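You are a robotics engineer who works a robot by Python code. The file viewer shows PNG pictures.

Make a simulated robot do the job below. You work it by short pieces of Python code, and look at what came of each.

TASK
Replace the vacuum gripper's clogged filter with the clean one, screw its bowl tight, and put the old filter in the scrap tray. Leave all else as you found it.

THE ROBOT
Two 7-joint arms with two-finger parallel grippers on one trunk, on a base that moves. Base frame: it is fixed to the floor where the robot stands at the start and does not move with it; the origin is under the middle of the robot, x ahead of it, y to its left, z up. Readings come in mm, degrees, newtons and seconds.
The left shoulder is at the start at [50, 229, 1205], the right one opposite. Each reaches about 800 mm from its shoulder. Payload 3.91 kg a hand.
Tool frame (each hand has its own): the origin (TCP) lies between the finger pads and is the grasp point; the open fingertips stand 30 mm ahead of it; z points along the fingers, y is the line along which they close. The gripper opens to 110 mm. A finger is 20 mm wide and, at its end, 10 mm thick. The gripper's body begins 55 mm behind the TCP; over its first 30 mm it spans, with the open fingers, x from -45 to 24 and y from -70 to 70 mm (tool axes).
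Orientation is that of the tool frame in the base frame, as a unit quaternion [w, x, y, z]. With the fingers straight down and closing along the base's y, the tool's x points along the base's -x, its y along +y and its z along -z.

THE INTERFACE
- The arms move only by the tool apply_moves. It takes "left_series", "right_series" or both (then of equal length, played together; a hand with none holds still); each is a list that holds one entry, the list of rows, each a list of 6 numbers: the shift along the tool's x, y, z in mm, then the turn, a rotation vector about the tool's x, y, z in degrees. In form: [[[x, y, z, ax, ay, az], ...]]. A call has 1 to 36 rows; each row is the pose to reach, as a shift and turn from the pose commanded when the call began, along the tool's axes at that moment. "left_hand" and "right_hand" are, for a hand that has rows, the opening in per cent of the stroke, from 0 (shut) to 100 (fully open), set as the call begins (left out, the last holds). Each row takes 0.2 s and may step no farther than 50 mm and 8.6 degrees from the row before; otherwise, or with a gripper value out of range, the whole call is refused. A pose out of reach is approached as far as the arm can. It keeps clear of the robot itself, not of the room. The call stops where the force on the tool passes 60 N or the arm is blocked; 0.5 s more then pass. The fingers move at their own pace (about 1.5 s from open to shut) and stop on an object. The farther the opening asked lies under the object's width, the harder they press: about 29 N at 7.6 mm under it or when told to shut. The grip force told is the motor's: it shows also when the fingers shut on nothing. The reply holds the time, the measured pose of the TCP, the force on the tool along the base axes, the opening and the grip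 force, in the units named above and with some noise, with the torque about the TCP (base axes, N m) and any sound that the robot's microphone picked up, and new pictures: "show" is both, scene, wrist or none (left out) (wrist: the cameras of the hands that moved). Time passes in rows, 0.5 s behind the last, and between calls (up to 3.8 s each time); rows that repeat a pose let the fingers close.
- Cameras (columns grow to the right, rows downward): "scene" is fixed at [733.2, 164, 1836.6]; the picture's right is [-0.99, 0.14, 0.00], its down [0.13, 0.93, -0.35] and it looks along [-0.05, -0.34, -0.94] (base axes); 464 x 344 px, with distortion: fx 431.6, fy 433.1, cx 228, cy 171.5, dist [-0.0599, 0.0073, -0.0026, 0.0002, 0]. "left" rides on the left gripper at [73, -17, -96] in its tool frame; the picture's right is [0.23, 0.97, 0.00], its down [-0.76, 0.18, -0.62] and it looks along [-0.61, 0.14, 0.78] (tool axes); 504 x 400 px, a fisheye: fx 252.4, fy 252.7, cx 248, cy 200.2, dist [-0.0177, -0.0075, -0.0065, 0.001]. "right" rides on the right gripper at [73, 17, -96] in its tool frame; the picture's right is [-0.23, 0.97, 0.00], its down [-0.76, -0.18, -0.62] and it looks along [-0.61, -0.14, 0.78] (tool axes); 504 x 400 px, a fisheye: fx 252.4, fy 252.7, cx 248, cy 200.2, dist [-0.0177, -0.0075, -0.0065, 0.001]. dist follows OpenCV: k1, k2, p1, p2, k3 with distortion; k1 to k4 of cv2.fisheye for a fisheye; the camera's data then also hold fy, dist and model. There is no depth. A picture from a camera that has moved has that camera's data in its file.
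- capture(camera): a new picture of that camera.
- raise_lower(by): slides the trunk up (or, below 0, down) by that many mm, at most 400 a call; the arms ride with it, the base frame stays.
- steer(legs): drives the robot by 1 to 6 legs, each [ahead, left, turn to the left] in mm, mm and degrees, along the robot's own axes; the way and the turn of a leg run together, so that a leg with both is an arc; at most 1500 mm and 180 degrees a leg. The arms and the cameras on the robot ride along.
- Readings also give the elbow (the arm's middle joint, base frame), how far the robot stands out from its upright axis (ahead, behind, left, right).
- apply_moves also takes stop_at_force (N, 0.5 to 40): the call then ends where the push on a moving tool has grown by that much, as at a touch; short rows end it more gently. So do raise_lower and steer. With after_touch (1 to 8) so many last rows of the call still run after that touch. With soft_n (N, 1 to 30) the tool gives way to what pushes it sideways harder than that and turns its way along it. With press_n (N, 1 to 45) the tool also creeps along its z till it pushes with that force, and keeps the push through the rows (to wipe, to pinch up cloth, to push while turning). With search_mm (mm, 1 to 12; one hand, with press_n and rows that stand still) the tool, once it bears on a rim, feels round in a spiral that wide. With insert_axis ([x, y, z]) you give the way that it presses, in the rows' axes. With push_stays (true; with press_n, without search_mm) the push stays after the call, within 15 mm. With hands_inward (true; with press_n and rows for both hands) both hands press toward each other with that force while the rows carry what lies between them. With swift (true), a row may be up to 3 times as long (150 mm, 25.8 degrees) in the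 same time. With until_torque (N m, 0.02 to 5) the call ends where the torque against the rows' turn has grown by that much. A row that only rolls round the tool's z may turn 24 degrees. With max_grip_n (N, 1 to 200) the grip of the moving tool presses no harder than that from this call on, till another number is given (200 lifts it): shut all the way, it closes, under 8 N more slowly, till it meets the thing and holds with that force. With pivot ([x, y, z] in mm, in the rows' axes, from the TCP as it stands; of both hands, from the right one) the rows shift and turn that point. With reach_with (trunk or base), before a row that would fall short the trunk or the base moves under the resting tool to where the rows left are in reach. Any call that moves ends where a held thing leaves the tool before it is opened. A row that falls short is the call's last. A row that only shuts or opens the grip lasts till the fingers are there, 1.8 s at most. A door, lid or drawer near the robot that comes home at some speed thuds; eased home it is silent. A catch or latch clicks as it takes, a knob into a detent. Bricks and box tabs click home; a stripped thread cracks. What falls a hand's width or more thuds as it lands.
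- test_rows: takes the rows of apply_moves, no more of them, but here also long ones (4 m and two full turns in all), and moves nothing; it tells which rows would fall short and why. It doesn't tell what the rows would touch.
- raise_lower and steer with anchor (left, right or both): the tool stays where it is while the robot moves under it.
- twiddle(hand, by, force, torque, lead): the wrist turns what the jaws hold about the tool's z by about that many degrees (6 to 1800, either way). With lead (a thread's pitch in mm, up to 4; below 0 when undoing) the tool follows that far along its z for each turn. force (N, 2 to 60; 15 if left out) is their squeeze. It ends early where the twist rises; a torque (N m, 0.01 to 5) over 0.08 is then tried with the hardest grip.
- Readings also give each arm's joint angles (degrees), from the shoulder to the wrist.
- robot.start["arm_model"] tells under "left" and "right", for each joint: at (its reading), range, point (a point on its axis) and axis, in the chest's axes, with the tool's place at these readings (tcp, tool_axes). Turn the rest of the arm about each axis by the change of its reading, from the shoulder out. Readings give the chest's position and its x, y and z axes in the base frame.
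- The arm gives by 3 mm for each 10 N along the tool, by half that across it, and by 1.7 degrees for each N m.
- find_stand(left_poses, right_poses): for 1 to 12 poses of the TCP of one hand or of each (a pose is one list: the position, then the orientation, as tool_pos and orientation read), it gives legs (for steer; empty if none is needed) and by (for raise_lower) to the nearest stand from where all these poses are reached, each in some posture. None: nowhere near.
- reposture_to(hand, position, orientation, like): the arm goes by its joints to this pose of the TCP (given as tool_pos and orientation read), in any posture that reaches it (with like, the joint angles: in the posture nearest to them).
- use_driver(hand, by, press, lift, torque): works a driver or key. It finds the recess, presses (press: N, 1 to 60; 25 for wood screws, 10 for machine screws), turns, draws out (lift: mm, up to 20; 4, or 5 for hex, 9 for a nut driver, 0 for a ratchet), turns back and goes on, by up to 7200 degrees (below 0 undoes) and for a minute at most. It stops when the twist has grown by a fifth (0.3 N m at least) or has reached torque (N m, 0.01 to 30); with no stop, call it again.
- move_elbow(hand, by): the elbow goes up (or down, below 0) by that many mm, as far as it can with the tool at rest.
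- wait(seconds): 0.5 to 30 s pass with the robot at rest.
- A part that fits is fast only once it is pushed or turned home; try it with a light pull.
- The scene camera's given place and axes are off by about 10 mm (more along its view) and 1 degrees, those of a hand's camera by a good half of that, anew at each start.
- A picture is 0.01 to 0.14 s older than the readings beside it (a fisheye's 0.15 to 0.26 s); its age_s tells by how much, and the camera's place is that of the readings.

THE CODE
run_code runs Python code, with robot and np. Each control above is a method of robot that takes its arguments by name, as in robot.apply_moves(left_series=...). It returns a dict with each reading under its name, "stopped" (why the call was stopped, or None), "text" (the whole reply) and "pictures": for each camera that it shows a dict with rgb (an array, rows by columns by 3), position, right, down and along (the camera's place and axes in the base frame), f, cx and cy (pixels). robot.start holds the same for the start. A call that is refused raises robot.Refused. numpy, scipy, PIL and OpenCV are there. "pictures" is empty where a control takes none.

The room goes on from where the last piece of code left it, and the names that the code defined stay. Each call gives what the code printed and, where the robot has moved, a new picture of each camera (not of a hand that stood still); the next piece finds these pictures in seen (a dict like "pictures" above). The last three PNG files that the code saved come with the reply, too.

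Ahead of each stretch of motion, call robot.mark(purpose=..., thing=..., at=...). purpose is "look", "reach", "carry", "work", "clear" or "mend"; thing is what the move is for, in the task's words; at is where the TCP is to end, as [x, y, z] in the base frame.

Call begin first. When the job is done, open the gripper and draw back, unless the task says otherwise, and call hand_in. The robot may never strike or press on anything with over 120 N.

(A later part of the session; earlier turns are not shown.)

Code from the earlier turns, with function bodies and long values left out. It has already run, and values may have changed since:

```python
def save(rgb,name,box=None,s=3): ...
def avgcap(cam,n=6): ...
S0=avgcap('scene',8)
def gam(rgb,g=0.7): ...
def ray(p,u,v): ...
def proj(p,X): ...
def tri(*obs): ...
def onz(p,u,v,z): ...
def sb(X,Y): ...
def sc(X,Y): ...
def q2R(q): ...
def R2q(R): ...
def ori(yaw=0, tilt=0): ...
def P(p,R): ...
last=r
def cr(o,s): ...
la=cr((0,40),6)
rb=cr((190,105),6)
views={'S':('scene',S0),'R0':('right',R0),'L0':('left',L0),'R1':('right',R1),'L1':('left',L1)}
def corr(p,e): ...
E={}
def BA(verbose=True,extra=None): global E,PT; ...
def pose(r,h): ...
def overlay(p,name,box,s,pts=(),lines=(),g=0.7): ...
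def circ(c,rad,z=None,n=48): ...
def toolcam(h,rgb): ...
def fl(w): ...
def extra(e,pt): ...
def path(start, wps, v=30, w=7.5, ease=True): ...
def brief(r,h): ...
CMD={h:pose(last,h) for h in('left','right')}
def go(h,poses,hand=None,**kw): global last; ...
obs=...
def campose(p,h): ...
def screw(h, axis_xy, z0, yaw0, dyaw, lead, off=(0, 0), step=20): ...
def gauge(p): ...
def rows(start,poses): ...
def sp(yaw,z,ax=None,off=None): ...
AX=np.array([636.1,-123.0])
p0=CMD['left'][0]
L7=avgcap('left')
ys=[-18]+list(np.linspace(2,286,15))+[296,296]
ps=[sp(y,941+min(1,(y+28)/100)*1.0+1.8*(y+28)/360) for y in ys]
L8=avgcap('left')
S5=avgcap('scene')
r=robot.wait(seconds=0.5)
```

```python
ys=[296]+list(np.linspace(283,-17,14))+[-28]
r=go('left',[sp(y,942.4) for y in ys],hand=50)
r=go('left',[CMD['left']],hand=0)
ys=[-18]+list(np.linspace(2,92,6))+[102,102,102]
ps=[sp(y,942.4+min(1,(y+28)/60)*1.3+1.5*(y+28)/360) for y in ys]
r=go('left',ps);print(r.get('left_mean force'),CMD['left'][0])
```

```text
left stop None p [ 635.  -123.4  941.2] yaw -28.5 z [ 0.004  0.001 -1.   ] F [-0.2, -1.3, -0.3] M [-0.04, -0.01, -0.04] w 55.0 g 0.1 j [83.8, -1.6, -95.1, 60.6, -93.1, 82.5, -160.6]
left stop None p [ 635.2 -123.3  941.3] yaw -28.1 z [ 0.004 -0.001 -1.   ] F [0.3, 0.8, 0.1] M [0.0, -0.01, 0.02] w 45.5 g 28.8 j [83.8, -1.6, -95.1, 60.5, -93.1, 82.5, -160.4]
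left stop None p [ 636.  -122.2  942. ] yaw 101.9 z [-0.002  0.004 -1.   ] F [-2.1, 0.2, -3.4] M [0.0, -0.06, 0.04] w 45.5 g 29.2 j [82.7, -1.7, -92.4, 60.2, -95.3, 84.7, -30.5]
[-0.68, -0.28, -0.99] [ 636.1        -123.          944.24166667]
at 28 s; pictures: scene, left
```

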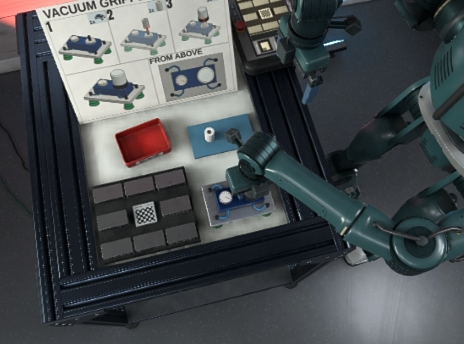

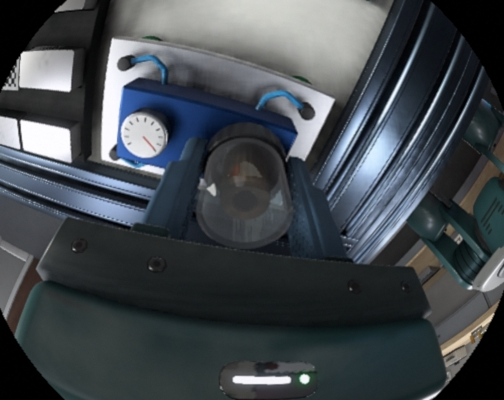

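```python
ys=[112]+list(np.linspace(131,286,9))+[296,296]
ps=[sp(y,943.7+1.5*(y+28)/360) for y in ys]
r=go('left',ps);print(CMD['left'][0])
L9=avgcap('left')
save(gam(np.hstack([L8['rgb'][90:260,170:330],L9['rgb'][90:260,170:330]]),.6),'b.png',None,4)
print(campose(L9,'left')[0])
```

```text
left stop None p [ 635.9 -122.6  943.1] yaw -63.9 z [ 0.002 -0.001 -1.   ] F [-1.4, -0.5, -2.4] M [-0.01, -0.01, -0.03] w 45.5 g 28.9 j [78.5, -1.5, -85.5, 60.6, -102.4, 88.4, 163.0]
[ 636.1  -123.    945.05]
[ 635.49332184 -121.63441272  943.13934189]
at 31 s; pictures: scene, left, b.png
```

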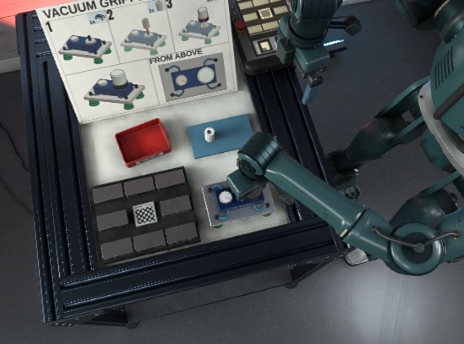

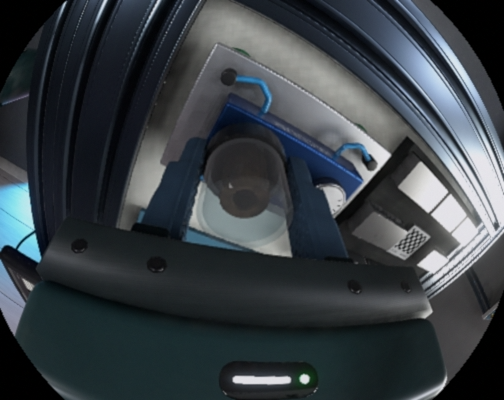

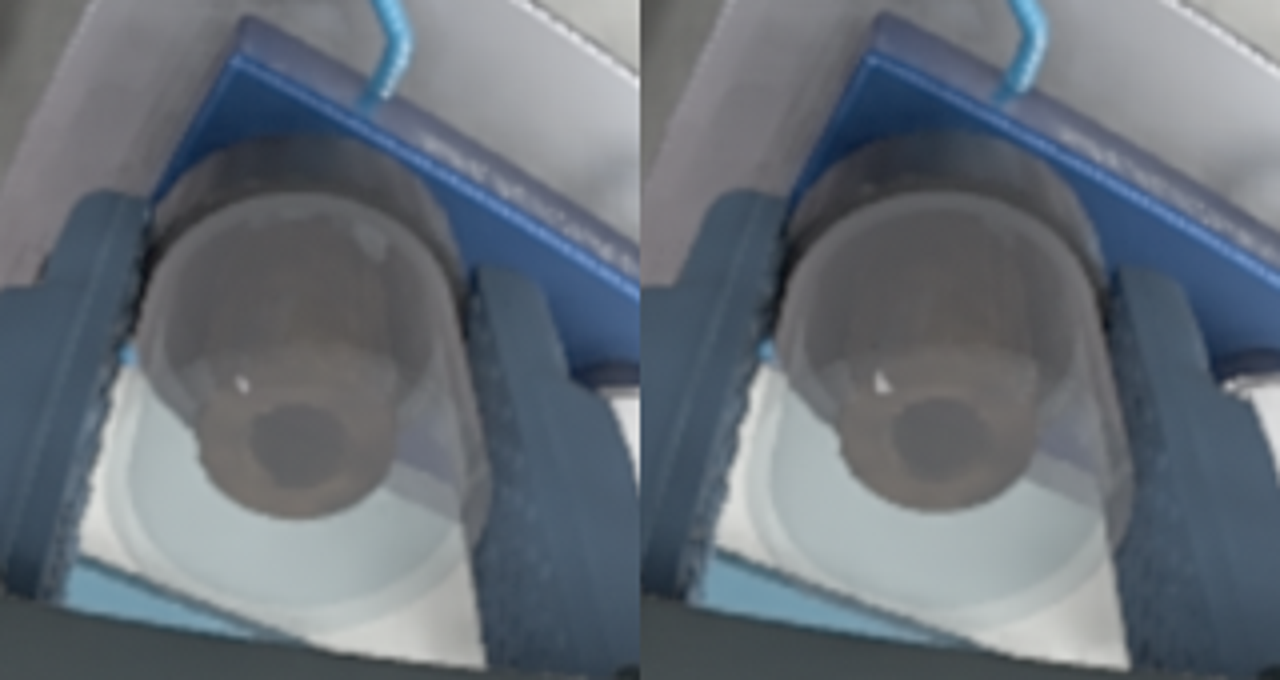

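```python
def undo(z):
    ys=[296]+list(np.linspace(283,-17,14))+[-28]
    go('left',[sp(y,z) for y in ys],hand=50)
    go('left',[CMD['left']],hand=0)
    ys=[-18]+list(np.linspace(2,286,15))+[296,296]
    r=go('left',[sp(y,z+min(1,(y+28)/60)*1.5+1.5*(y+28)/360) for y in ys]);print(CMD['left'][0]);return r
r=undo(943.7)
L10=avgcap('left')
save(gam(np.hstack([L9['rgb'][90:260,170:330],L10['rgb'][90:260,170:330]]),.6),'b.png',None,4)
print(campose(L10,'left')[0])
```

```text
left stop None p [ 635.7 -122.4  943.3] yaw -27.9 z [ 0.001  0.006 -1.   ] F [-0.7, 0.2, 0.2] M [0.02, -0.03, 0.0] w 54.7 g 0.0 j [84.0, -1.7, -95.0, 60.5, -93.1, 82.9, -160.1]
left stop None p [ 635.6 -122.5  943.2] yaw -27.9 z [ 0.001  0.006 -1.   ] F [0.1, 1.1, 0.3] M [0.03, -0.02, 0.01] w 45.7 g 28.4 j [84.0, -1.7, -95.0, 60.6, -93.1, 82.9, -160.1]
left stop None p [ 636.3 -121.8  945.3] yaw -63.9 z [ 0.001 -0.006 -1.   ] F [-0.4, 0.2, 0.4] M [-0.03, 0.0, -0.01] w 45.7 g 29.1 j [78.5, -1.5, -85.4, 60.5, -102.3, 88.4, 163.0]
[ 636.1  -123.    946.55]
[ 634.99499521 -121.58246665  946.09104525]
at 40 s; pictures: scene, b.png
```

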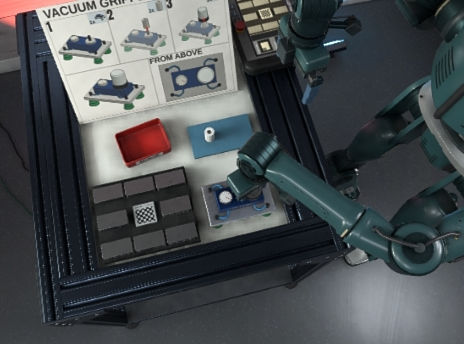

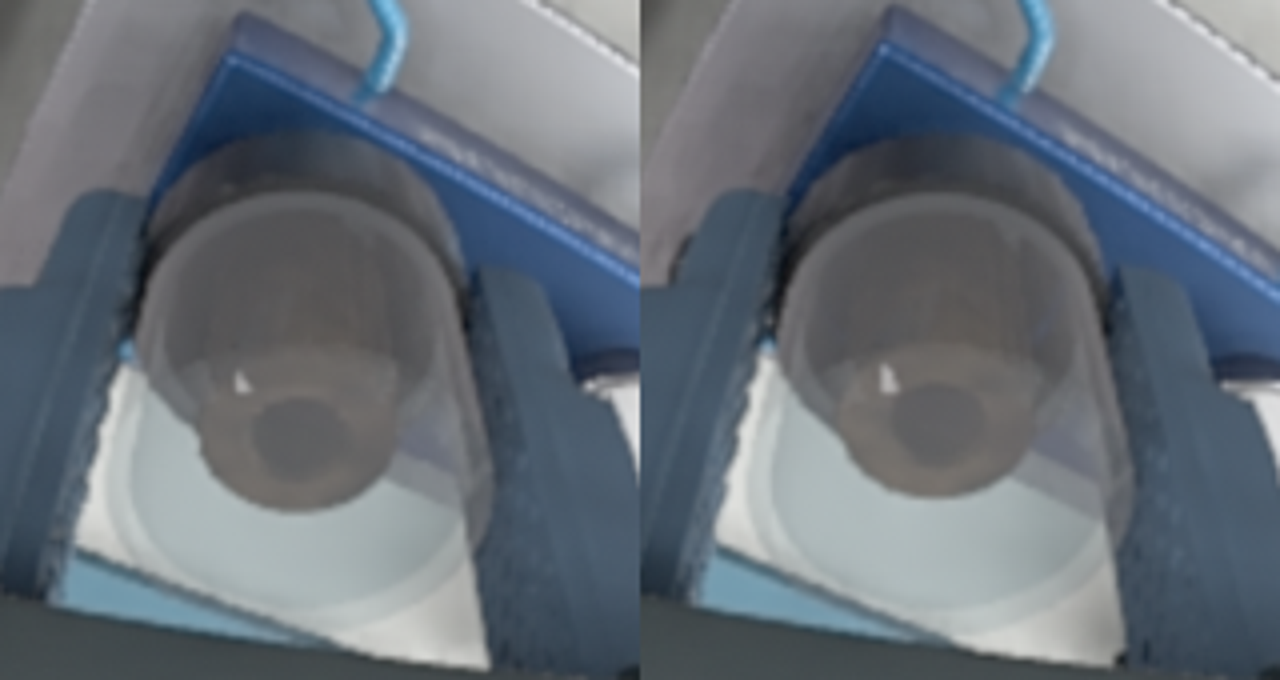

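```python
def go2(pl,pr,lh=None,rh=None,**kw):
    global last
    n=max(len(pl),len(pr));pl=pl+[pl[-1]]*(n-len(pl));pr=pr+[pr[-1]]*(n-len(pr))
    a=dict(left_series=[rows(CMD['left'],pl)],right_series=[rows(CMD['right'],pr)])
    if lh is not None:a['left_hand']=lh
    if rh is not None:a['right_hand']=rh
    r=robot.apply_moves(**a,**kw);last=r
    for h,p in(('left',pl),('right',pr)):
        CMD[h]=p[-1] if not r['stopped'] else pose(r,h);brief(r,h)
    return r
BOWL_OFF=CMD['left']
pl=[sp(296,z) for z in(949,955,967,983,999)]
pl+=path(pl[-1],[([633,-105,1012],ori(296)),([600,75,1015],ori(296))],v=38)
pr=[CMD['right']]*7+path(CMD['right'],[([620,-160,1035],ori(15)),([636,-123,1008],ori(15))],v=32)
print(len(pl),len(pr),robot.test_rows(left_series=[rows(CMD['left'],pl+[pl[-1]]*(len(pr)-len(pl)))],right_series=[rows(CMD['right'],pr)])['text'])
for a,b in zip(pl+[pl[-1]]*5,pr): print(a[0].round(),b[0].round(),round(np.linalg.norm((a[0]-b[0])[:2])))
```

```text
12 16 every row is in reach
[ 636. -123.  949.] [ 533. -295. 1121.] 200
[ 636. -123.  955.] [ 533. -295. 1121.] 200
[ 636. -123.  967.] [ 533. -295. 1121.] 200
[ 636. -123.  983.] [ 533. -295. 1121.] 200
[ 636. -123.  999.] [ 533. -295. 1121.] 200
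[ 633. -107. 1011.] [ 533. -295. 1121.] 213
[ 627.  -71. 1013.] [ 533. -295. 1121.] 243
[ 620.  -34. 1013.] [ 541. -282. 1113.] 260
[ 613.    2. 1014.] [ 556. -260. 1098.] 268
[ 607.   39. 1014.] [ 570. -237. 1084.] 278
[ 602.   64. 1015.] [ 585. -215. 1070.] 279
[ 600.   75. 1015.] [ 599. -192. 1055.] 267
[ 600.   75. 1015.] [ 614. -169. 1041.] 245
[ 600.   75. 1015.] [ 626. -146. 1025.] 223
[ 600.   75. 1015.] [ 633. -130. 1013.] 208
[ 600.   75. 1015.] [ 636. -123. 1008.] 201
at 40 s; pictures: scene
```

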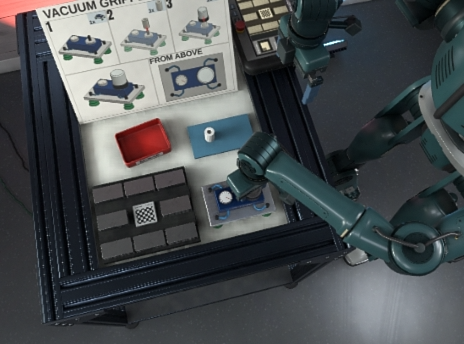

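```python
robot.mark(purpose="carry",thing="bowl",at=[600,75,1015])
r=go('left',[sp(296,z) for z in(949,955,967,983,997,1004)])
L11=avgcap('left');S6=avgcap('scene')
save(gam(L11['rgb'],.6),'b.png',(150,40,360,260),5);print(gauge(S6))
```

```text
left stop None p [ 636.  -124.6 1003.2] yaw -63.9 z [ 0.003  0.001 -1.   ] F [-0.4, 0.2, -0.2] M [0.01, -0.02, -0.05] w 45.7 g 29.1 j [83.8, -1.1, -82.4, 62.6, -99.2, 93.8, 164.1]
(np.float64(225.03127187384197), np.float64(196.74200189401733))
at 42 s; pictures: scene, left, b.png
```

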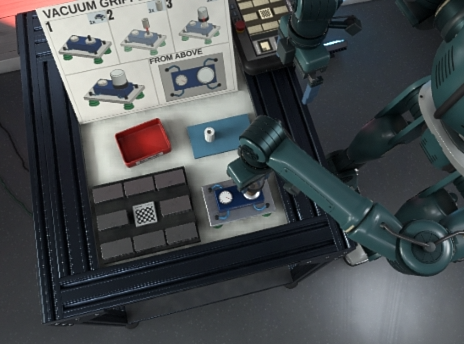

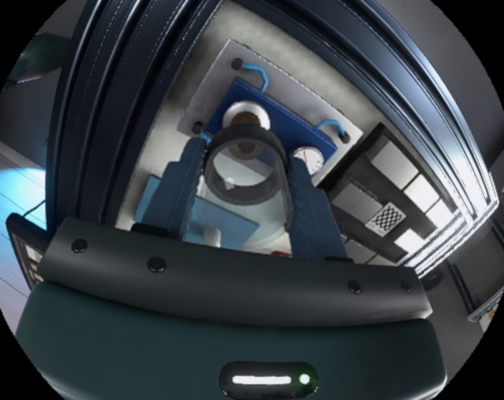

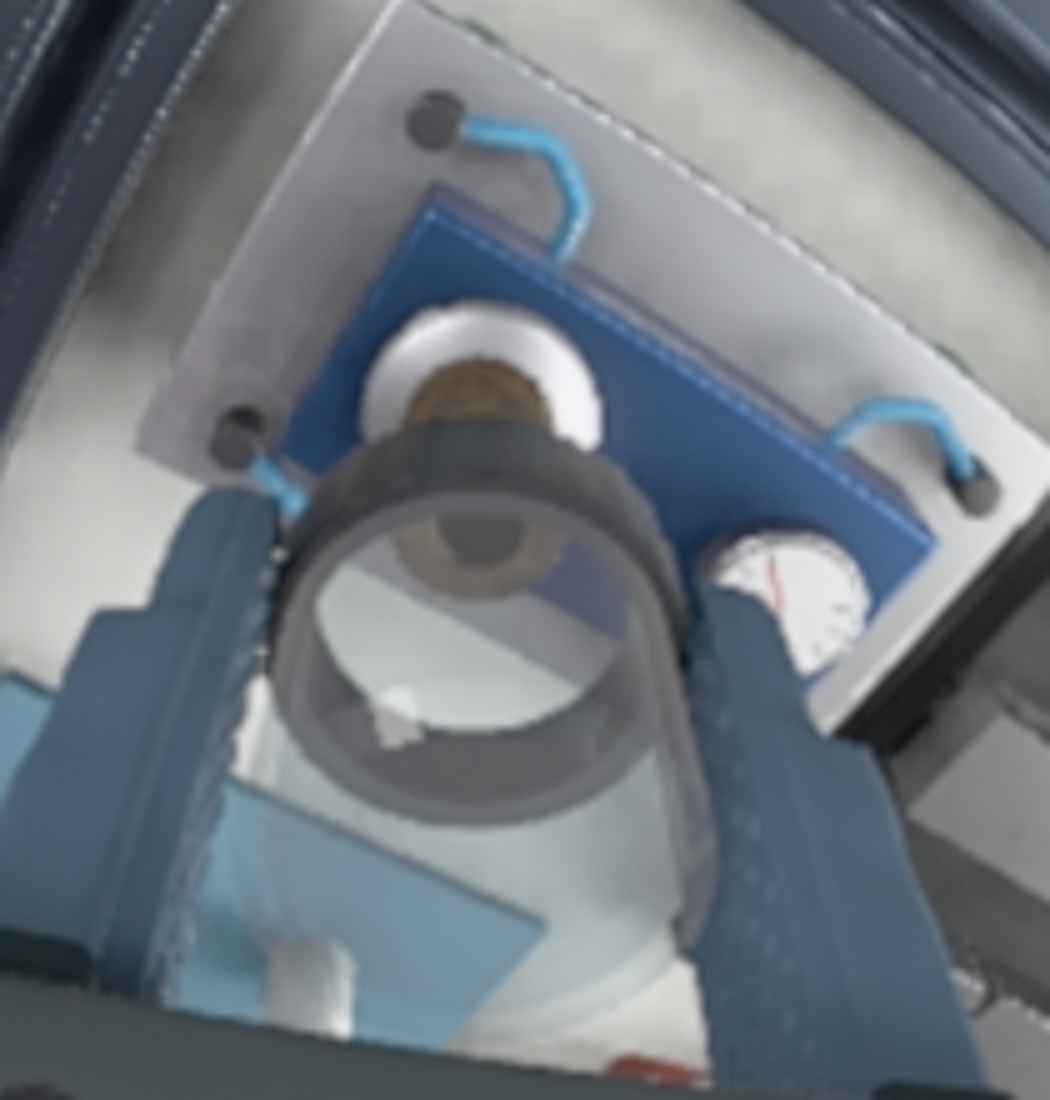

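```python
robot.mark(purpose="reach",thing="clogged filter",at=[636,-123,952])
pl=path(CMD['left'],[([600,85,1015],ori(296))],v=38)
pr=[CMD['right']]+path(CMD['right'],[([620,-160,1030],ori(15)),([636,-123,1000],ori(15))],v=32)
r=go2(pl,pr,rh=40)
R2=avgcap('right');print(campose(R2,'right')[0])
c=corr(R2,E['right'])
overlay(c,'a.png',(150,40,360,260),5,pts=[[*AX,945]],lines=[circ(AX,12,945),circ(AX,19,911)],g=.6)
save(gam(R2['rgb'],.6),'b.png',(150,40,360,260),5)
```

```text
left stop None p [ 598.1   84.5 1014.5] yaw -63.9 z [ 0.003  0.001 -1.   ] F [-0.3, 0.4, -0.5] M [0.04, -0.04, 0.0] w 45.7 g 29.3 j [83.4, 31.1, -79.6, 82.2, -96.6, 96.0, 151.4]
right stop None p [ 635.9 -124.4 1000. ] yaw 14.9 z [-0.004 -0.001 -1.   ] F [0.0, 1.1, -0.4] M [-0.01, 0.0, 0.0] w 44.5 g 0.0 j [85.8, 18.6, -86.1, 80.0, -94.3, 91.9, -118.8]
[ 635.34684608 -124.8702089   999.38970718]
at 44 s; pictures: scene, right, left, a.png, b.png
```

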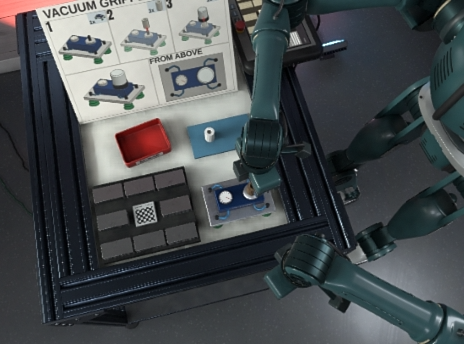

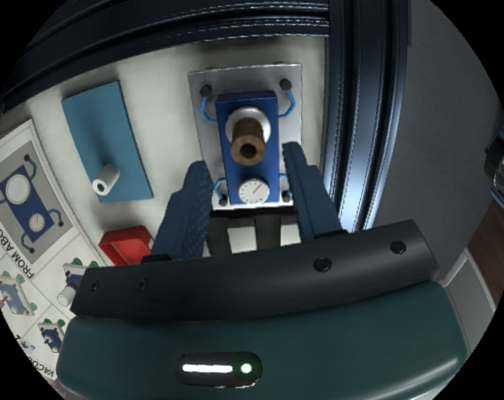

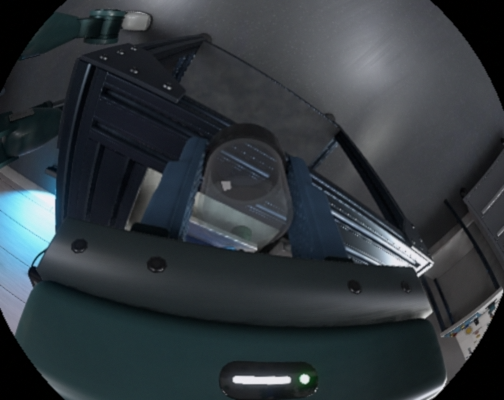

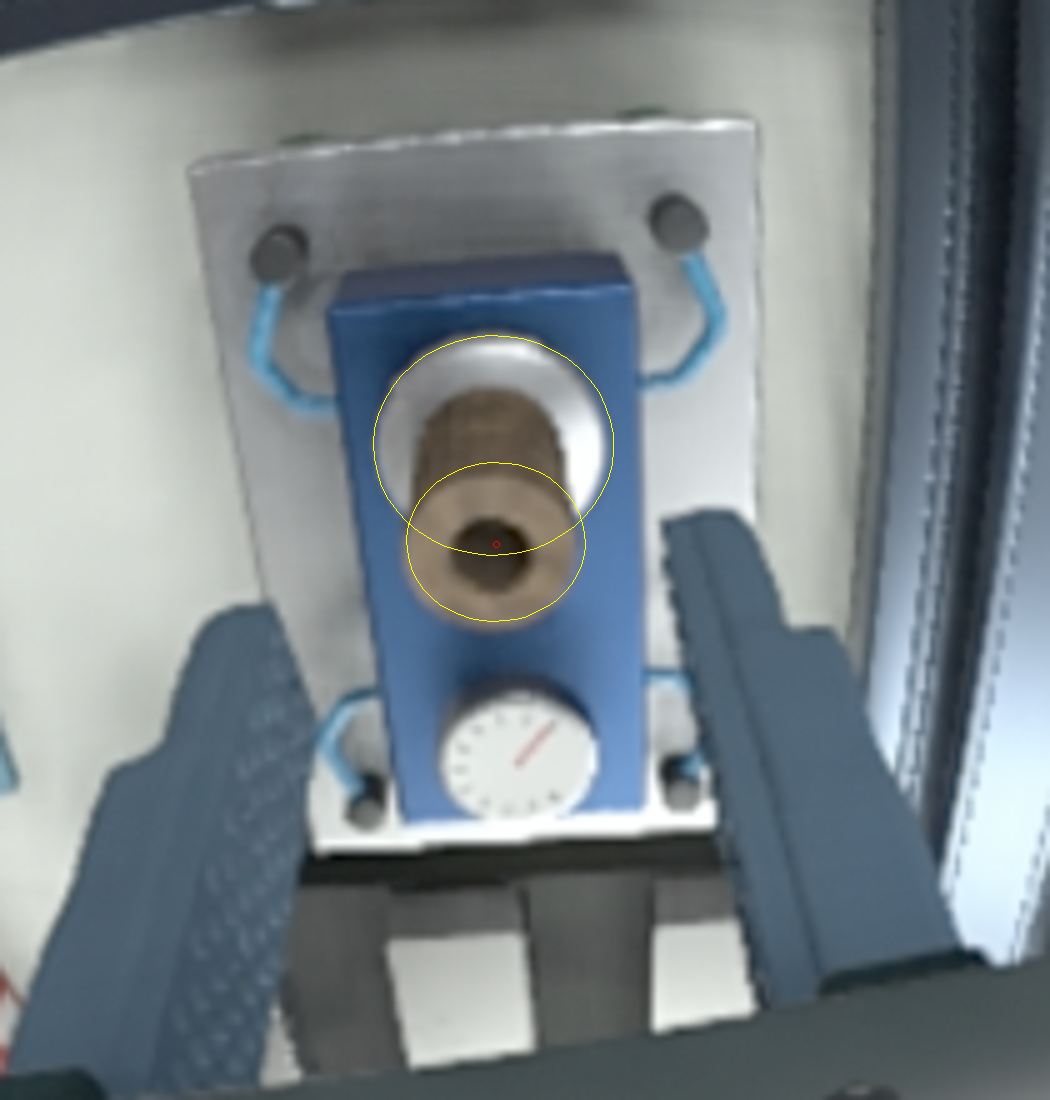

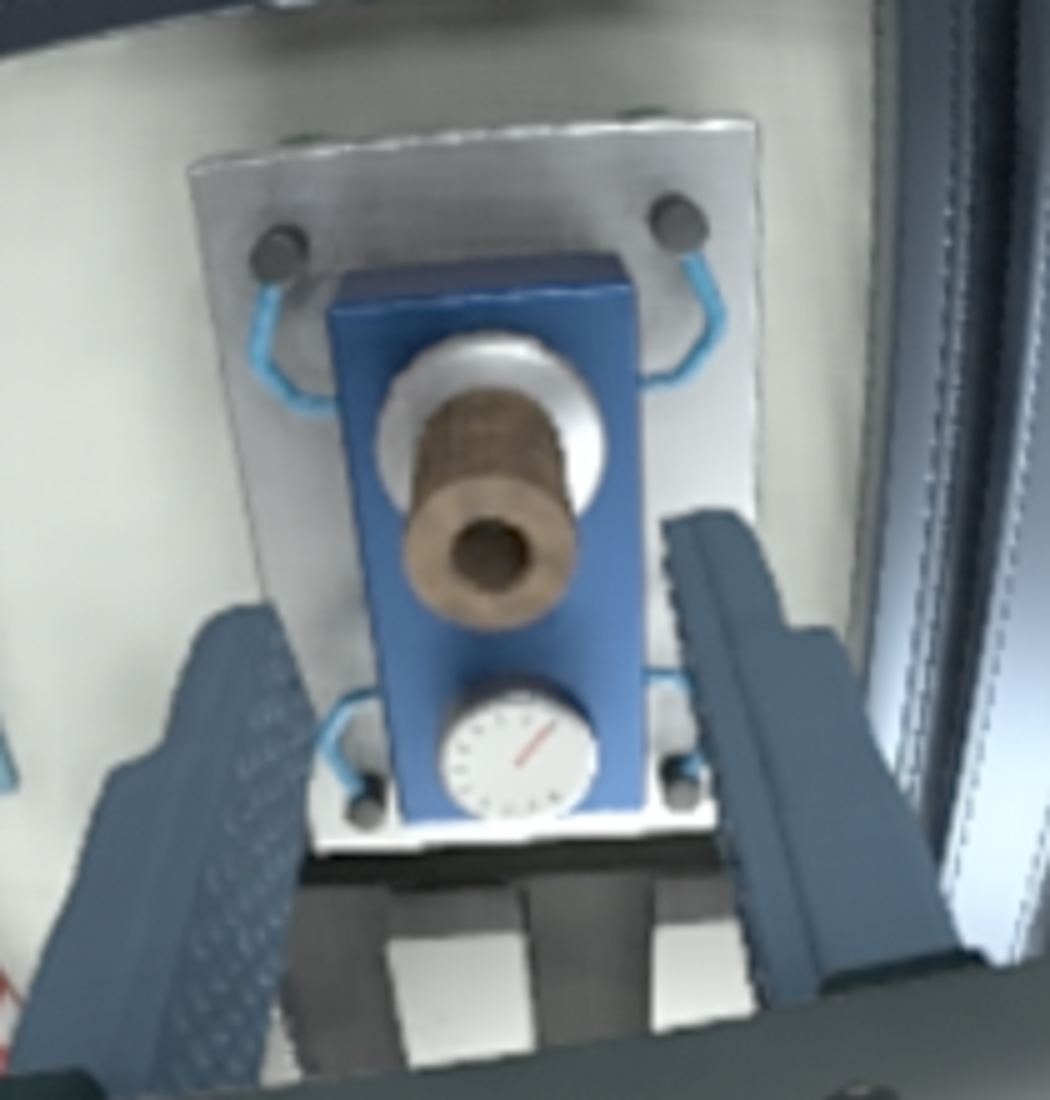

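```python
r2=cr((150,40),5)
trc=corr(toolcam('right',None),E['right'])
for z in(52,54,56): 
    X=onz(trc,*r2(491,554),z);print(X,(CMD['right'][0]+CMD['right'][1].apply(X)).round(1))
ps=path(CMD['right'],[([636.2,-122.6,954],ori(15))],v=18)
r=go('right',ps,hand=32)
R3=avgcap('right');print(campose(R3,'right')[0])
trc['rgb']=R3['rgb']
overlay(trc,'a.png',(180,90,320,240),7,pts=[[0,0,8]],lines=[circ([0,0,0],11.5,8),circ([0,0,0],18,43)]+fl(r['right_width']),g=.6)
```

```text
[-1.4  0.8 52. ] [ 637.1 -121.9  948. ]
[-2.4  0.6 54. ] [ 638.2 -121.8  946. ]
[-3.4  0.4 56. ] [ 639.2 -121.7  944. ]
right stop None p [ 635.4 -122.9  954.9] yaw 15.1 z [-0.004 -0.001 -1.   ] F [-0.1, 0.3, 0.0] M [0.02, 0.03, -0.02] w 35.2 g 0.1 j [81.8, 18.1, -88.4, 78.7, -97.4, 87.6, -119.4]
[ 635.39850651 -123.21344514  955.03373684]
at 46 s; pictures: scene, right, a.png
```

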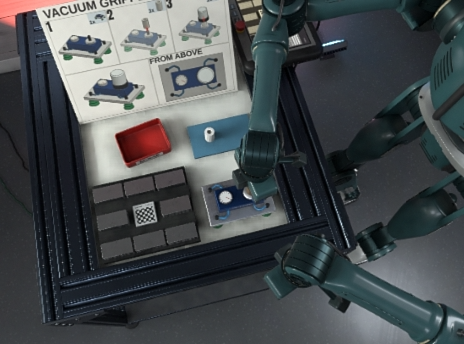

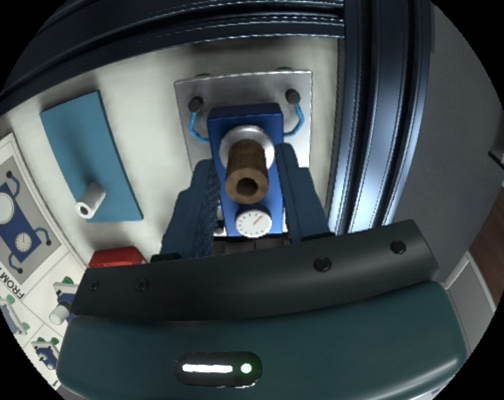

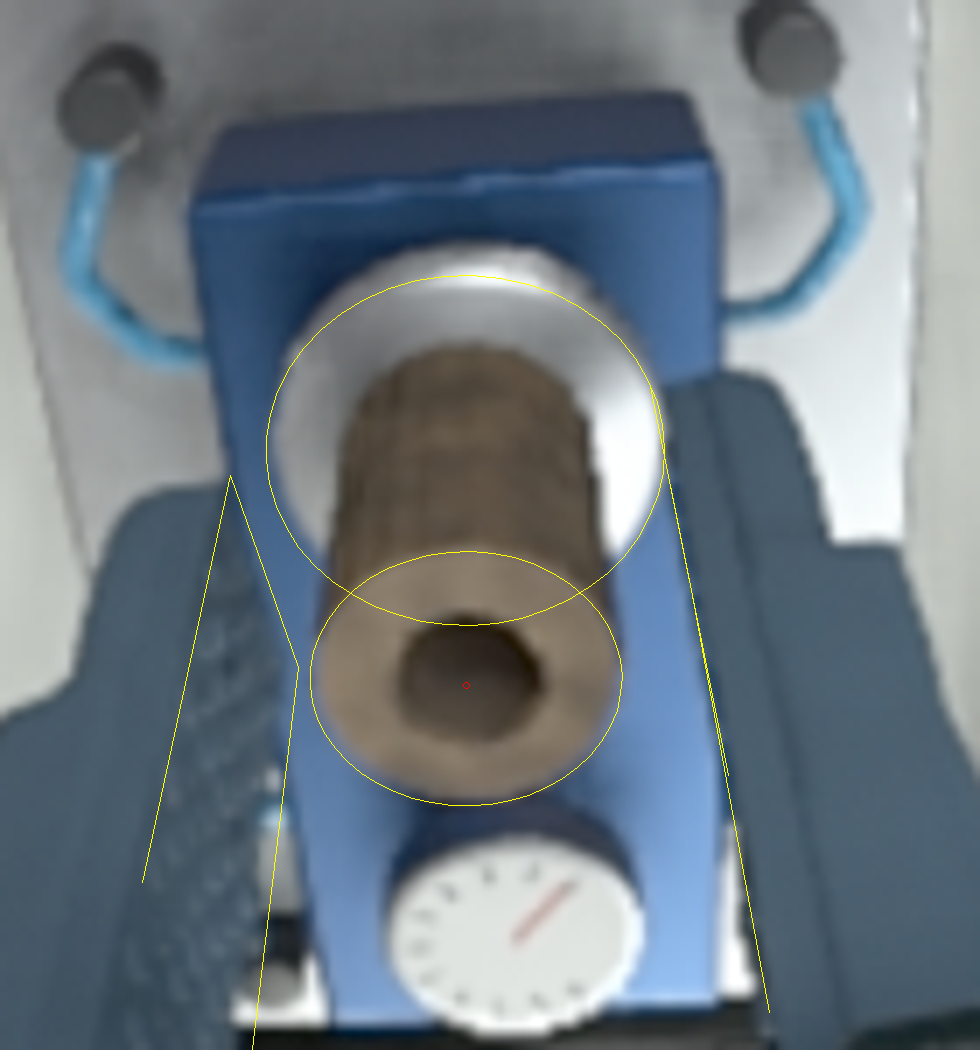

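```python
robot.mark(purpose="work",thing="clogged filter",at=[636,-123,995])
r=go('right',[CMD['right']],hand=0,max_grip_n=15)
R4=avgcap('right');OLDGRIP=CMD['right'];print(campose(R4,'right')[0])
ps=[(np.array([636.2,-122.6,z]),ori(15)) for z in(957,962,967,972,977,982,987,992,997)]
r=go('right',ps,stop_at_force=5)
R5=avgcap('right');S7=avgcap('scene');print(gauge(S7),campose(R5,'right')[0])
save(gam(np.hstack([R4['rgb'][80:240,180:320],R5['rgb'][80:240,180:320]]),.6),'b.png',None,5)
```

```text
right stop None p [ 635.4 -122.8  954.9] yaw 15.1 z [-0.004 -0.001 -1.   ] F [0.4, 1.0, 0.2] M [0.02, -0.03, 0.01] w 22.8 g 13.3 j [81.8, 18.1, -88.4, 78.7, -97.4, 87.6, -119.4]
[ 635.41164969 -123.09857445  955.04433314]
right stop None p [ 637.3 -123.3  997.8] yaw 14.9 z [-0.004 -0.001 -1.   ] F [-1.1, 0.1, -1.1] M [0.0, 0.0, 0.0] w 22.8 g 12.8 j [85.7, 18.5, -86.2, 79.8, -94.4, 91.7, -118.9]
(np.float64(225.03482221269127), np.float64(196.75638747625757)) [ 635.91590056 -124.31988044  997.84455692]
at 49 s; pictures: scene, right, b.png
```

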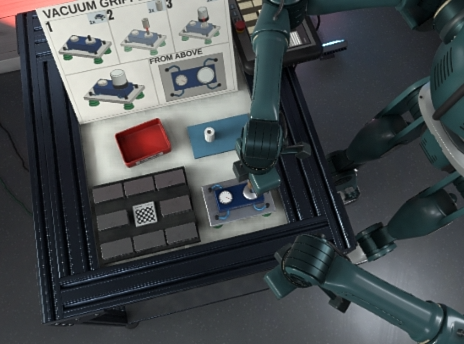

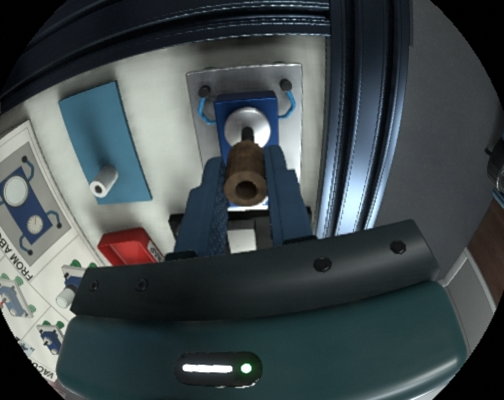

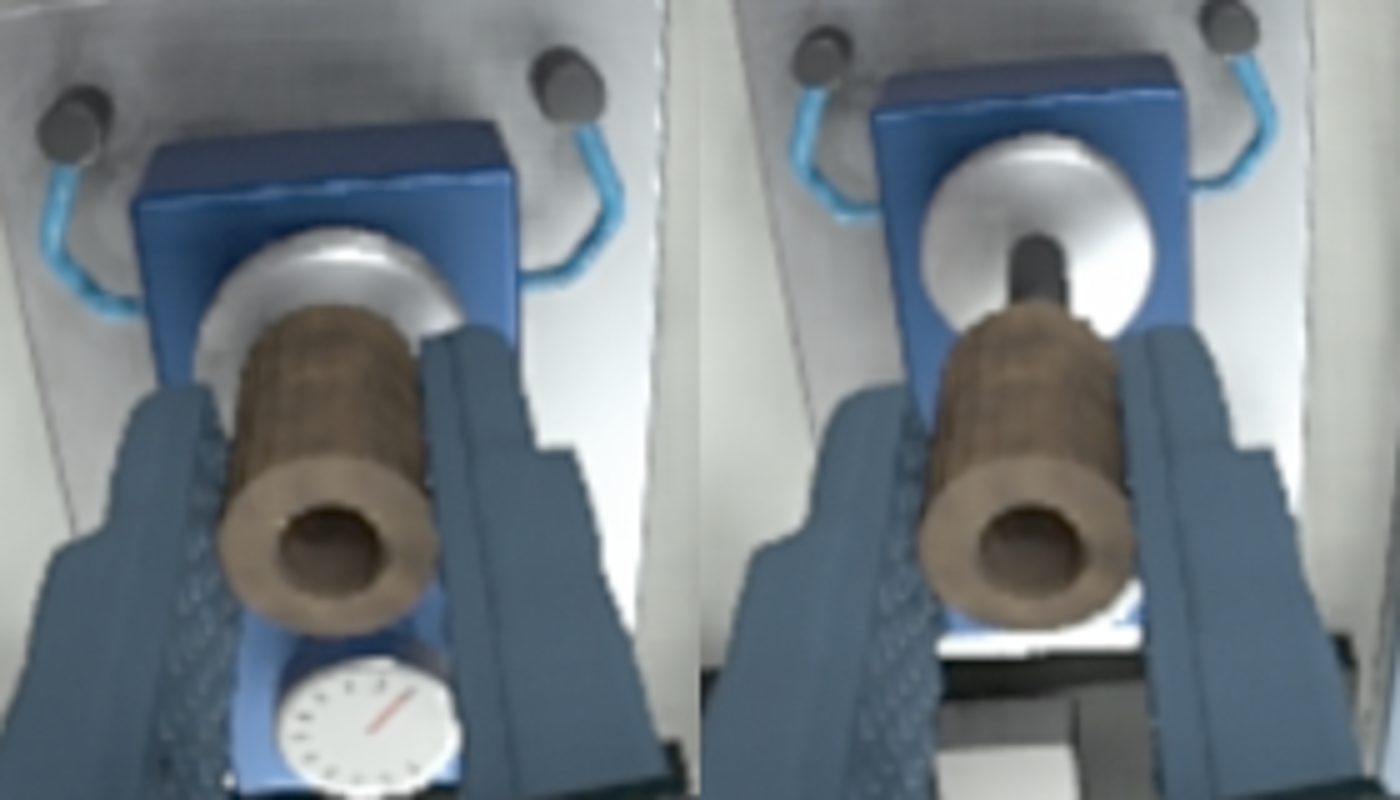

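```python
save(gam(R5['rgb'],.6),'a.png',(50,70,190,280),5)
save(gam(R3['rgb'],.6),'b.png',(30,80,170,280),5)
save(gam(R2['rgb'],.6),'c.png',(50,70,190,280),5)
```

```text
at 49 s; pictures: a.png, b.png, c.png
```

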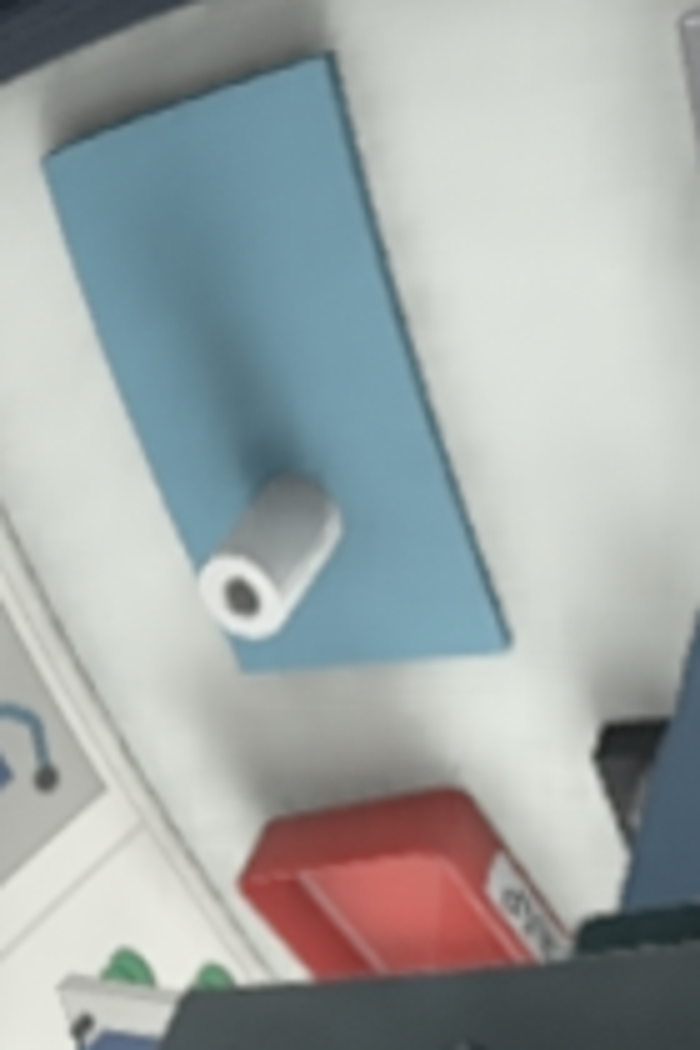

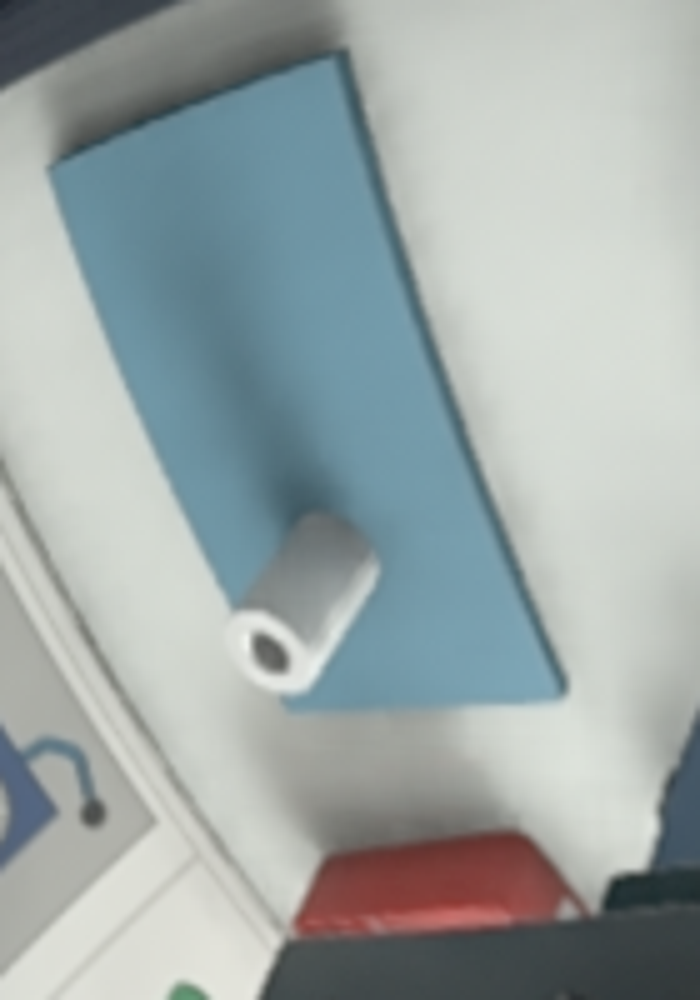

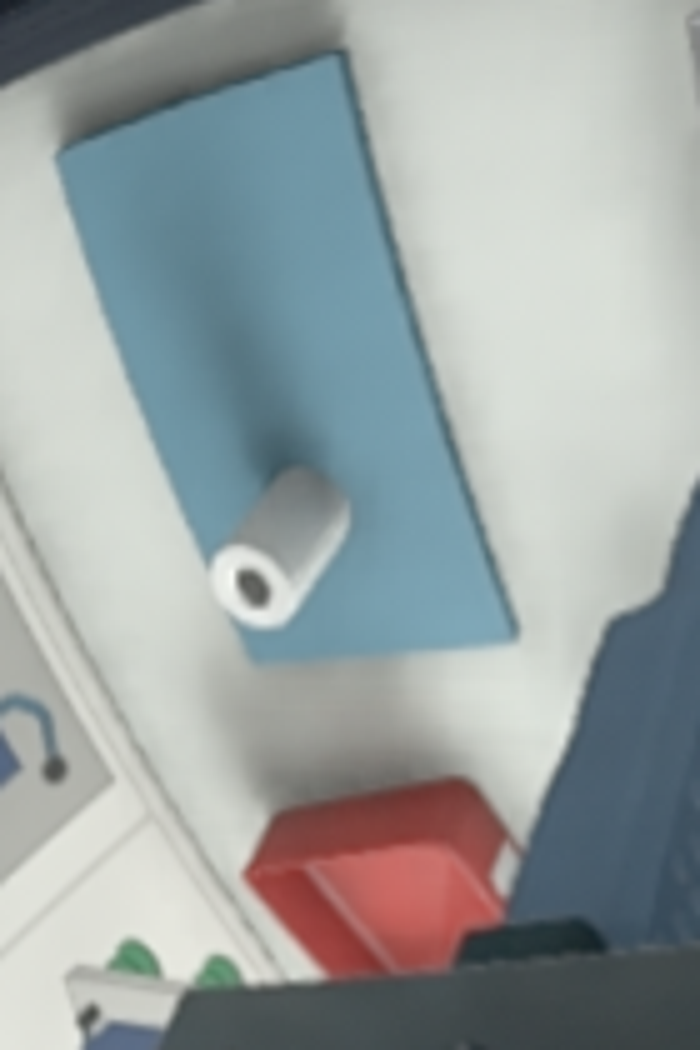

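```python
r5=cr((50,70),5);r3=cr((30,80),5)
views.update({'R2':('right',R2),'R3':('right',R3),'R5':('right',R5)})
obs+=[('R5','ma',r5(44,159)),('R5','mb',r5(325,57)),('R5','mc',r5(505,650)),('R5','md',r5(243,672)),('R5','ct',r5(241,597)),
('R3','ma',r3(50,169)),('R3','mb',r3(336,55)),('R3','mc',r3(558,700)),('R3','md',r3(289,713)),('R3','ct',r3(268,653)),
('R2','ma',r5(57,155)),('R2','mb',r5(339,54)),('R2','mc',r5(511,639)),('R2','md',r5(254,663)),('R2','ct',r5(252,587)),
('S','ta',sc(463,146)),('R5','ta',r5(240,884)),('R2','ta',r5(248,875)),('R1','ta',rb(146,795)),('L1','ta',la(47,770))]
BA(extra=extra)
Sc=corr(S0,E['scene'])
TR=np.array([onz(Sc,*sc(X,Y),PT['ta'][2]) for X,Y in [(122,275),(463,143),(572,370),(215,510)]]);print(TR,TR.mean(0))
print(onz(Sc,*sc(238,540),843),onz(Sc,*sc(568,405),843))
for tilt in(10,15,20,25):
  for yaw in (15,):
    R=ori(yaw,tilt);bot=np.array([862,-303,849+11.5*np.sin(np.radians(tilt))]);p=bot-R.apply([0,0,45])
    print(tilt,p.round(),robot.test_rows(right_series=[rows(CMD['right'],[(p+[0,0,50],R),(p,R)])])['text'])
```

```text
scene [ 1.06  0.57 -6.06 -0.08  0.04 -0.51] [4.86 4.61 4.82 0.26 0.27 0.26]
left [1.29 1.96 3.48 0.02 0.11 0.4 ] [0.49 0.6  0.61 0.22 0.16 0.14]
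right [ 0.3   0.55 -1.89  0.05  0.3   0.2 ] [0.63 0.53 0.66 0.17 0.19 0.16]
ct [ 714.8 -295.1  882.5] [1.1 1.1 1.4]
fa [ 610.1 -157.1  884.2] [0.8 0.8 1.6]
fb [604.3 -88.7 885.7] [0.8 0.7 1.7]
g [ 697.1 -114.7  910.8] [1.3 0.8 1.8]
ma [ 610.7 -350.4  845.7] [0.9 1.2 1.3]
mb [ 600.3 -262.8  845.6] [0.8 0.8 1.3]
mc [ 757.8 -245.6  845.8] [1.2 1.  1.3]
md [ 768.7 -333.4  845.7] [1.3 1.3 1.3]
ot [ 637.4 -119.9  944.2] [0.9 0.7 1.4]
pa [ 594.6 -172.5  874.6] [0.7 0.8 1.3]
pb [586.7 -75.3 876.9] [0.9 0.8 1.7]
pd [ 748.1 -159.8  877.4] [1.4 1.  1.7]
ta [ 839.3 -354.7  866.8] [1.8 1.5 1.8]
rms 0.28 [('R1', 'ta', array([-0.1,  1.3]))]
[[ 948.3 -326.3  866.8]
 [ 838.9 -357.9  866.8]
 [ 811.4 -275.6  866.8]
 [ 923.3 -243.8  866.8]] [ 880.475 -300.9    866.8  ]
[ 921.4 -242.9  843. ] [ 815.6 -274.7  843. ]
10 [ 854. -305.  895.] right hand would fall short: row 2 (row 2: joint 7 at its end (1 is at the shoulder); short by 13.0 mm and 0.0 degrees; another posture of the arm reaches the last pose; with reach_with the robot looks for a place from which the rows are in reach)
15 [ 851. -306.  895.] every row is in reach
20 [ 847. -307.  895.] every row is in reach
25 [ 844. -308.  895.] every row is in reach
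at 49 s; pictures: scene
```

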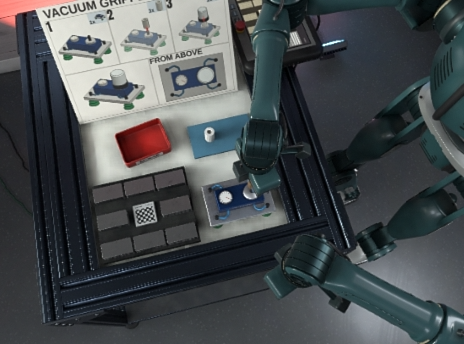

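```python
Rt=ori(18,16);bot=np.array([866,-304,845+3.2]);pt=bot-Rt.apply([0,0,45])
ps=path(CMD['right'],[([700,-180,1003],ori(16,4)),([800,-265,985],ori(18,13)),(pt+[-8,-2,50],Rt),(pt+[0,0,7],Rt)],v=38)
t=robot.test_rows(right_series=[rows(CMD['right'],ps+[(pt-[0,0,5],Rt)])])['text'];print(len(ps),t)
if 'every row' in t:
    robot.mark(purpose="carry",thing="clogged filter",at=[float(a) for a in pt])
    r=go('right',ps)
    R6=avgcap('right');save(gam(R6['rgb'],.6),'b.png',(110,40,390,260),4)
```

```text
11 every row is in reach
right stop None p [ 853.2 -309.6  898. ] yaw 18.1 z [ 0.267  0.085 -0.96 ] F [-1.7, -0.6, -0.4] M [-0.01, -0.01, 0.0] w 22.8 g 13.1 j [76.3, 25.6, -85.0, 39.5, -100.5, 64.0, -168.0]
at 51 s; pictures: scene, right, b.png
```

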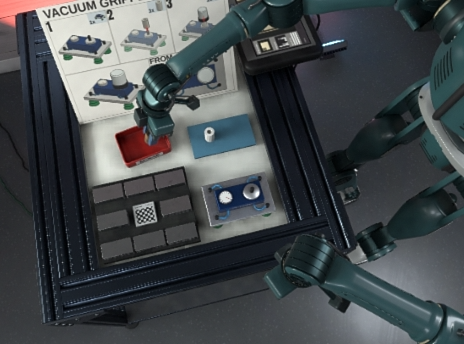

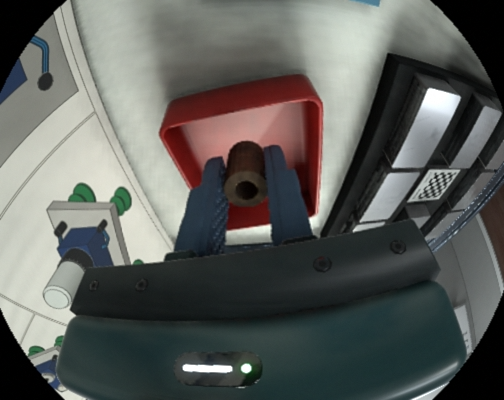

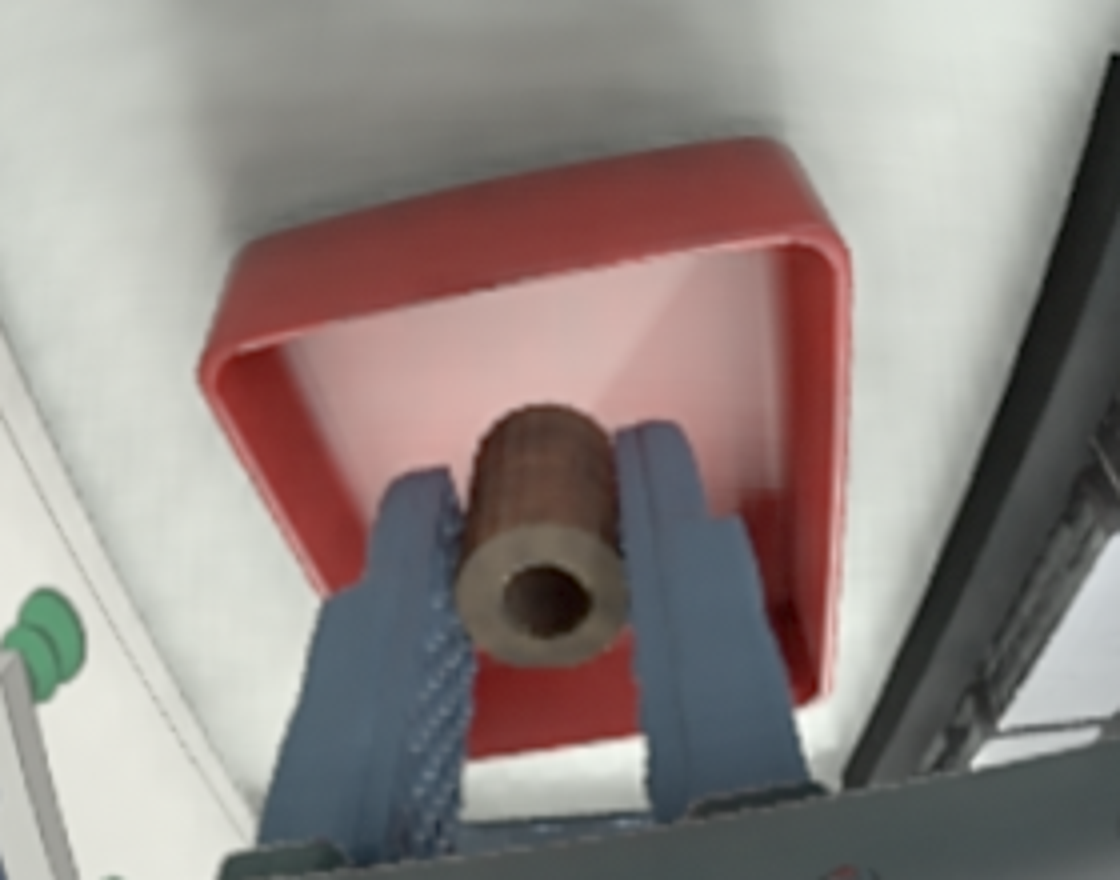

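```python
p0=CMD['right'][0]
ps=[(p0-[0,0,d],Rt) for d in(2.5,5,7,9,11,13)]
r=go('right',ps,stop_at_force=2.5);print(r['text'])
```

```text
right stop stopped in row 6 (right hand): the force on the tool changed by as much as was asked; the commanded pose now lies on the row's line, as far along as the tool got p [ 852.1 -308.4  889.4] yaw 17.9 z [ 0.265  0.088 -0.96 ] F [-0.7, 0.0, -0.3] M [0.01, 0.0, -0.03] w 22.8 g 13.2 j [75.7, 25.0, -85.0, 38.3, -100.4, 63.2, -168.6]
time_s: 52.9
left_tool_pos: [598.1, 84.5, 1014.4]
left_orientation: [0.001, 0.529, 0.849, 0.001]
left_wrist_force: [0.0, 0.4, -0.5]
left_moment: [0.04, 0.01, 0.02]
left_width: 45.7
left_grip_force: 28.8
left_joint angles: [83.4, 31.1, -79.6, 82.2, -96.6, 96.0, 151.4]
left_elbow: [341.8, 241.1, 1173.8]
right_tool_pos: [852.1, -308.4, 889.4]
right_orientation: [0.139, -0.154, 0.978, 0.023]
right_wrist_force: [-0.7, 0.0, -0.3]
right_moment: [0.01, 0.0, -0.03]
right_width: 22.8
right_grip_force: 13.2
right_joint angles: [75.7, 25.0, -85.0, 38.3, -100.4, 63.2, -168.6]
right_elbow: [533.3, -448.6, 1131.3]
right joints allow a turn about the tool's z of: [340.0, 0.0]
trunk travel left (down, up): [-422.0, 81.0]
robot x, y, heading: [122.9, -201.1, 14.8]
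stands out: [702.0, 295.0, 440.0, 398.0]
chest position: [126.6, -202.8, 1202.8]
chest axes: [[0.9663, 0.2575, 0.0], [-0.2575, 0.9663, 0.0], [0.0, 0.0, 1.0]]
stopped in row 6 (right hand): the force on the tool changed by as much as was asked; the commanded pose now lies on the row's line, as far along as the tool got
at 53 s; pictures: scene, right
```

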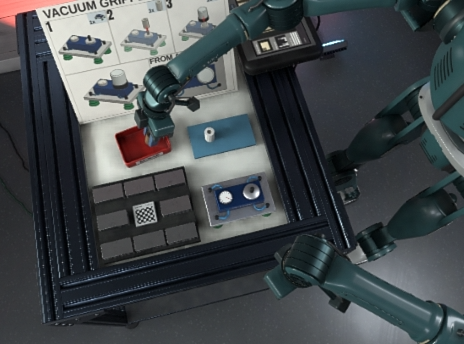

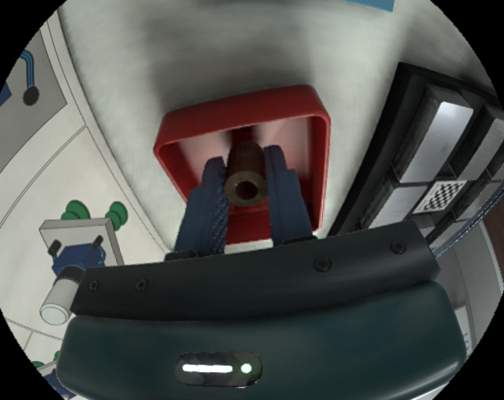

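```python
robot.mark(purpose="clear",thing="clogged filter",at=[840,-310,945])
CMD['right']=(np.array([p0[0],p0[1],889.0]),Rt)
r=go('right',[CMD['right']],hand=33)
CF=PT['ct'].copy()
robot.mark(purpose="reach",thing="clean filter",at=[float(CF[0]),float(CF[1]),891])
p0=CMD['right'][0]
ps=path(CMD['right'],[(p0+[-10,-3,45],Rt),([800,-305,955],ori(17,10)),([735,-297,953],ori(15,2)),([CF[0],CF[1],936],ori(15))],v=32)
r=go('right',ps)
R7=avgcap('right');print(campose(R7,'right')[0],CMD['right'][0])
save(gam(R7['rgb'],.9),'b.png',(150,40,360,260),5)
```

```text
right stop None p [ 852.1 -308.5  889.3] yaw 17.9 z [ 0.263  0.086 -0.961] F [0.8, -0.3, -0.1] M [-0.02, 0.02, -0.02] w 36.8 g 0.0 j [75.7, 25.0, -85.0, 38.3, -100.4, 63.2, -168.6]
right stop None p [ 713.5 -296.2  938.1] yaw 14.8 z [ 0.002 -0.002 -1.   ] F [-0.6, 0.3, -0.5] M [0.01, 0.01, -0.01] w 36.8 g 0.0 j [79.8, 39.8, -87.3, 78.3, -97.0, 84.7, -141.2]
[ 712.84607142 -296.2654271   938.01001283] [ 714.82789534 -295.12648294  936.        ]
at 55 s; pictures: scene, right, b.png
```

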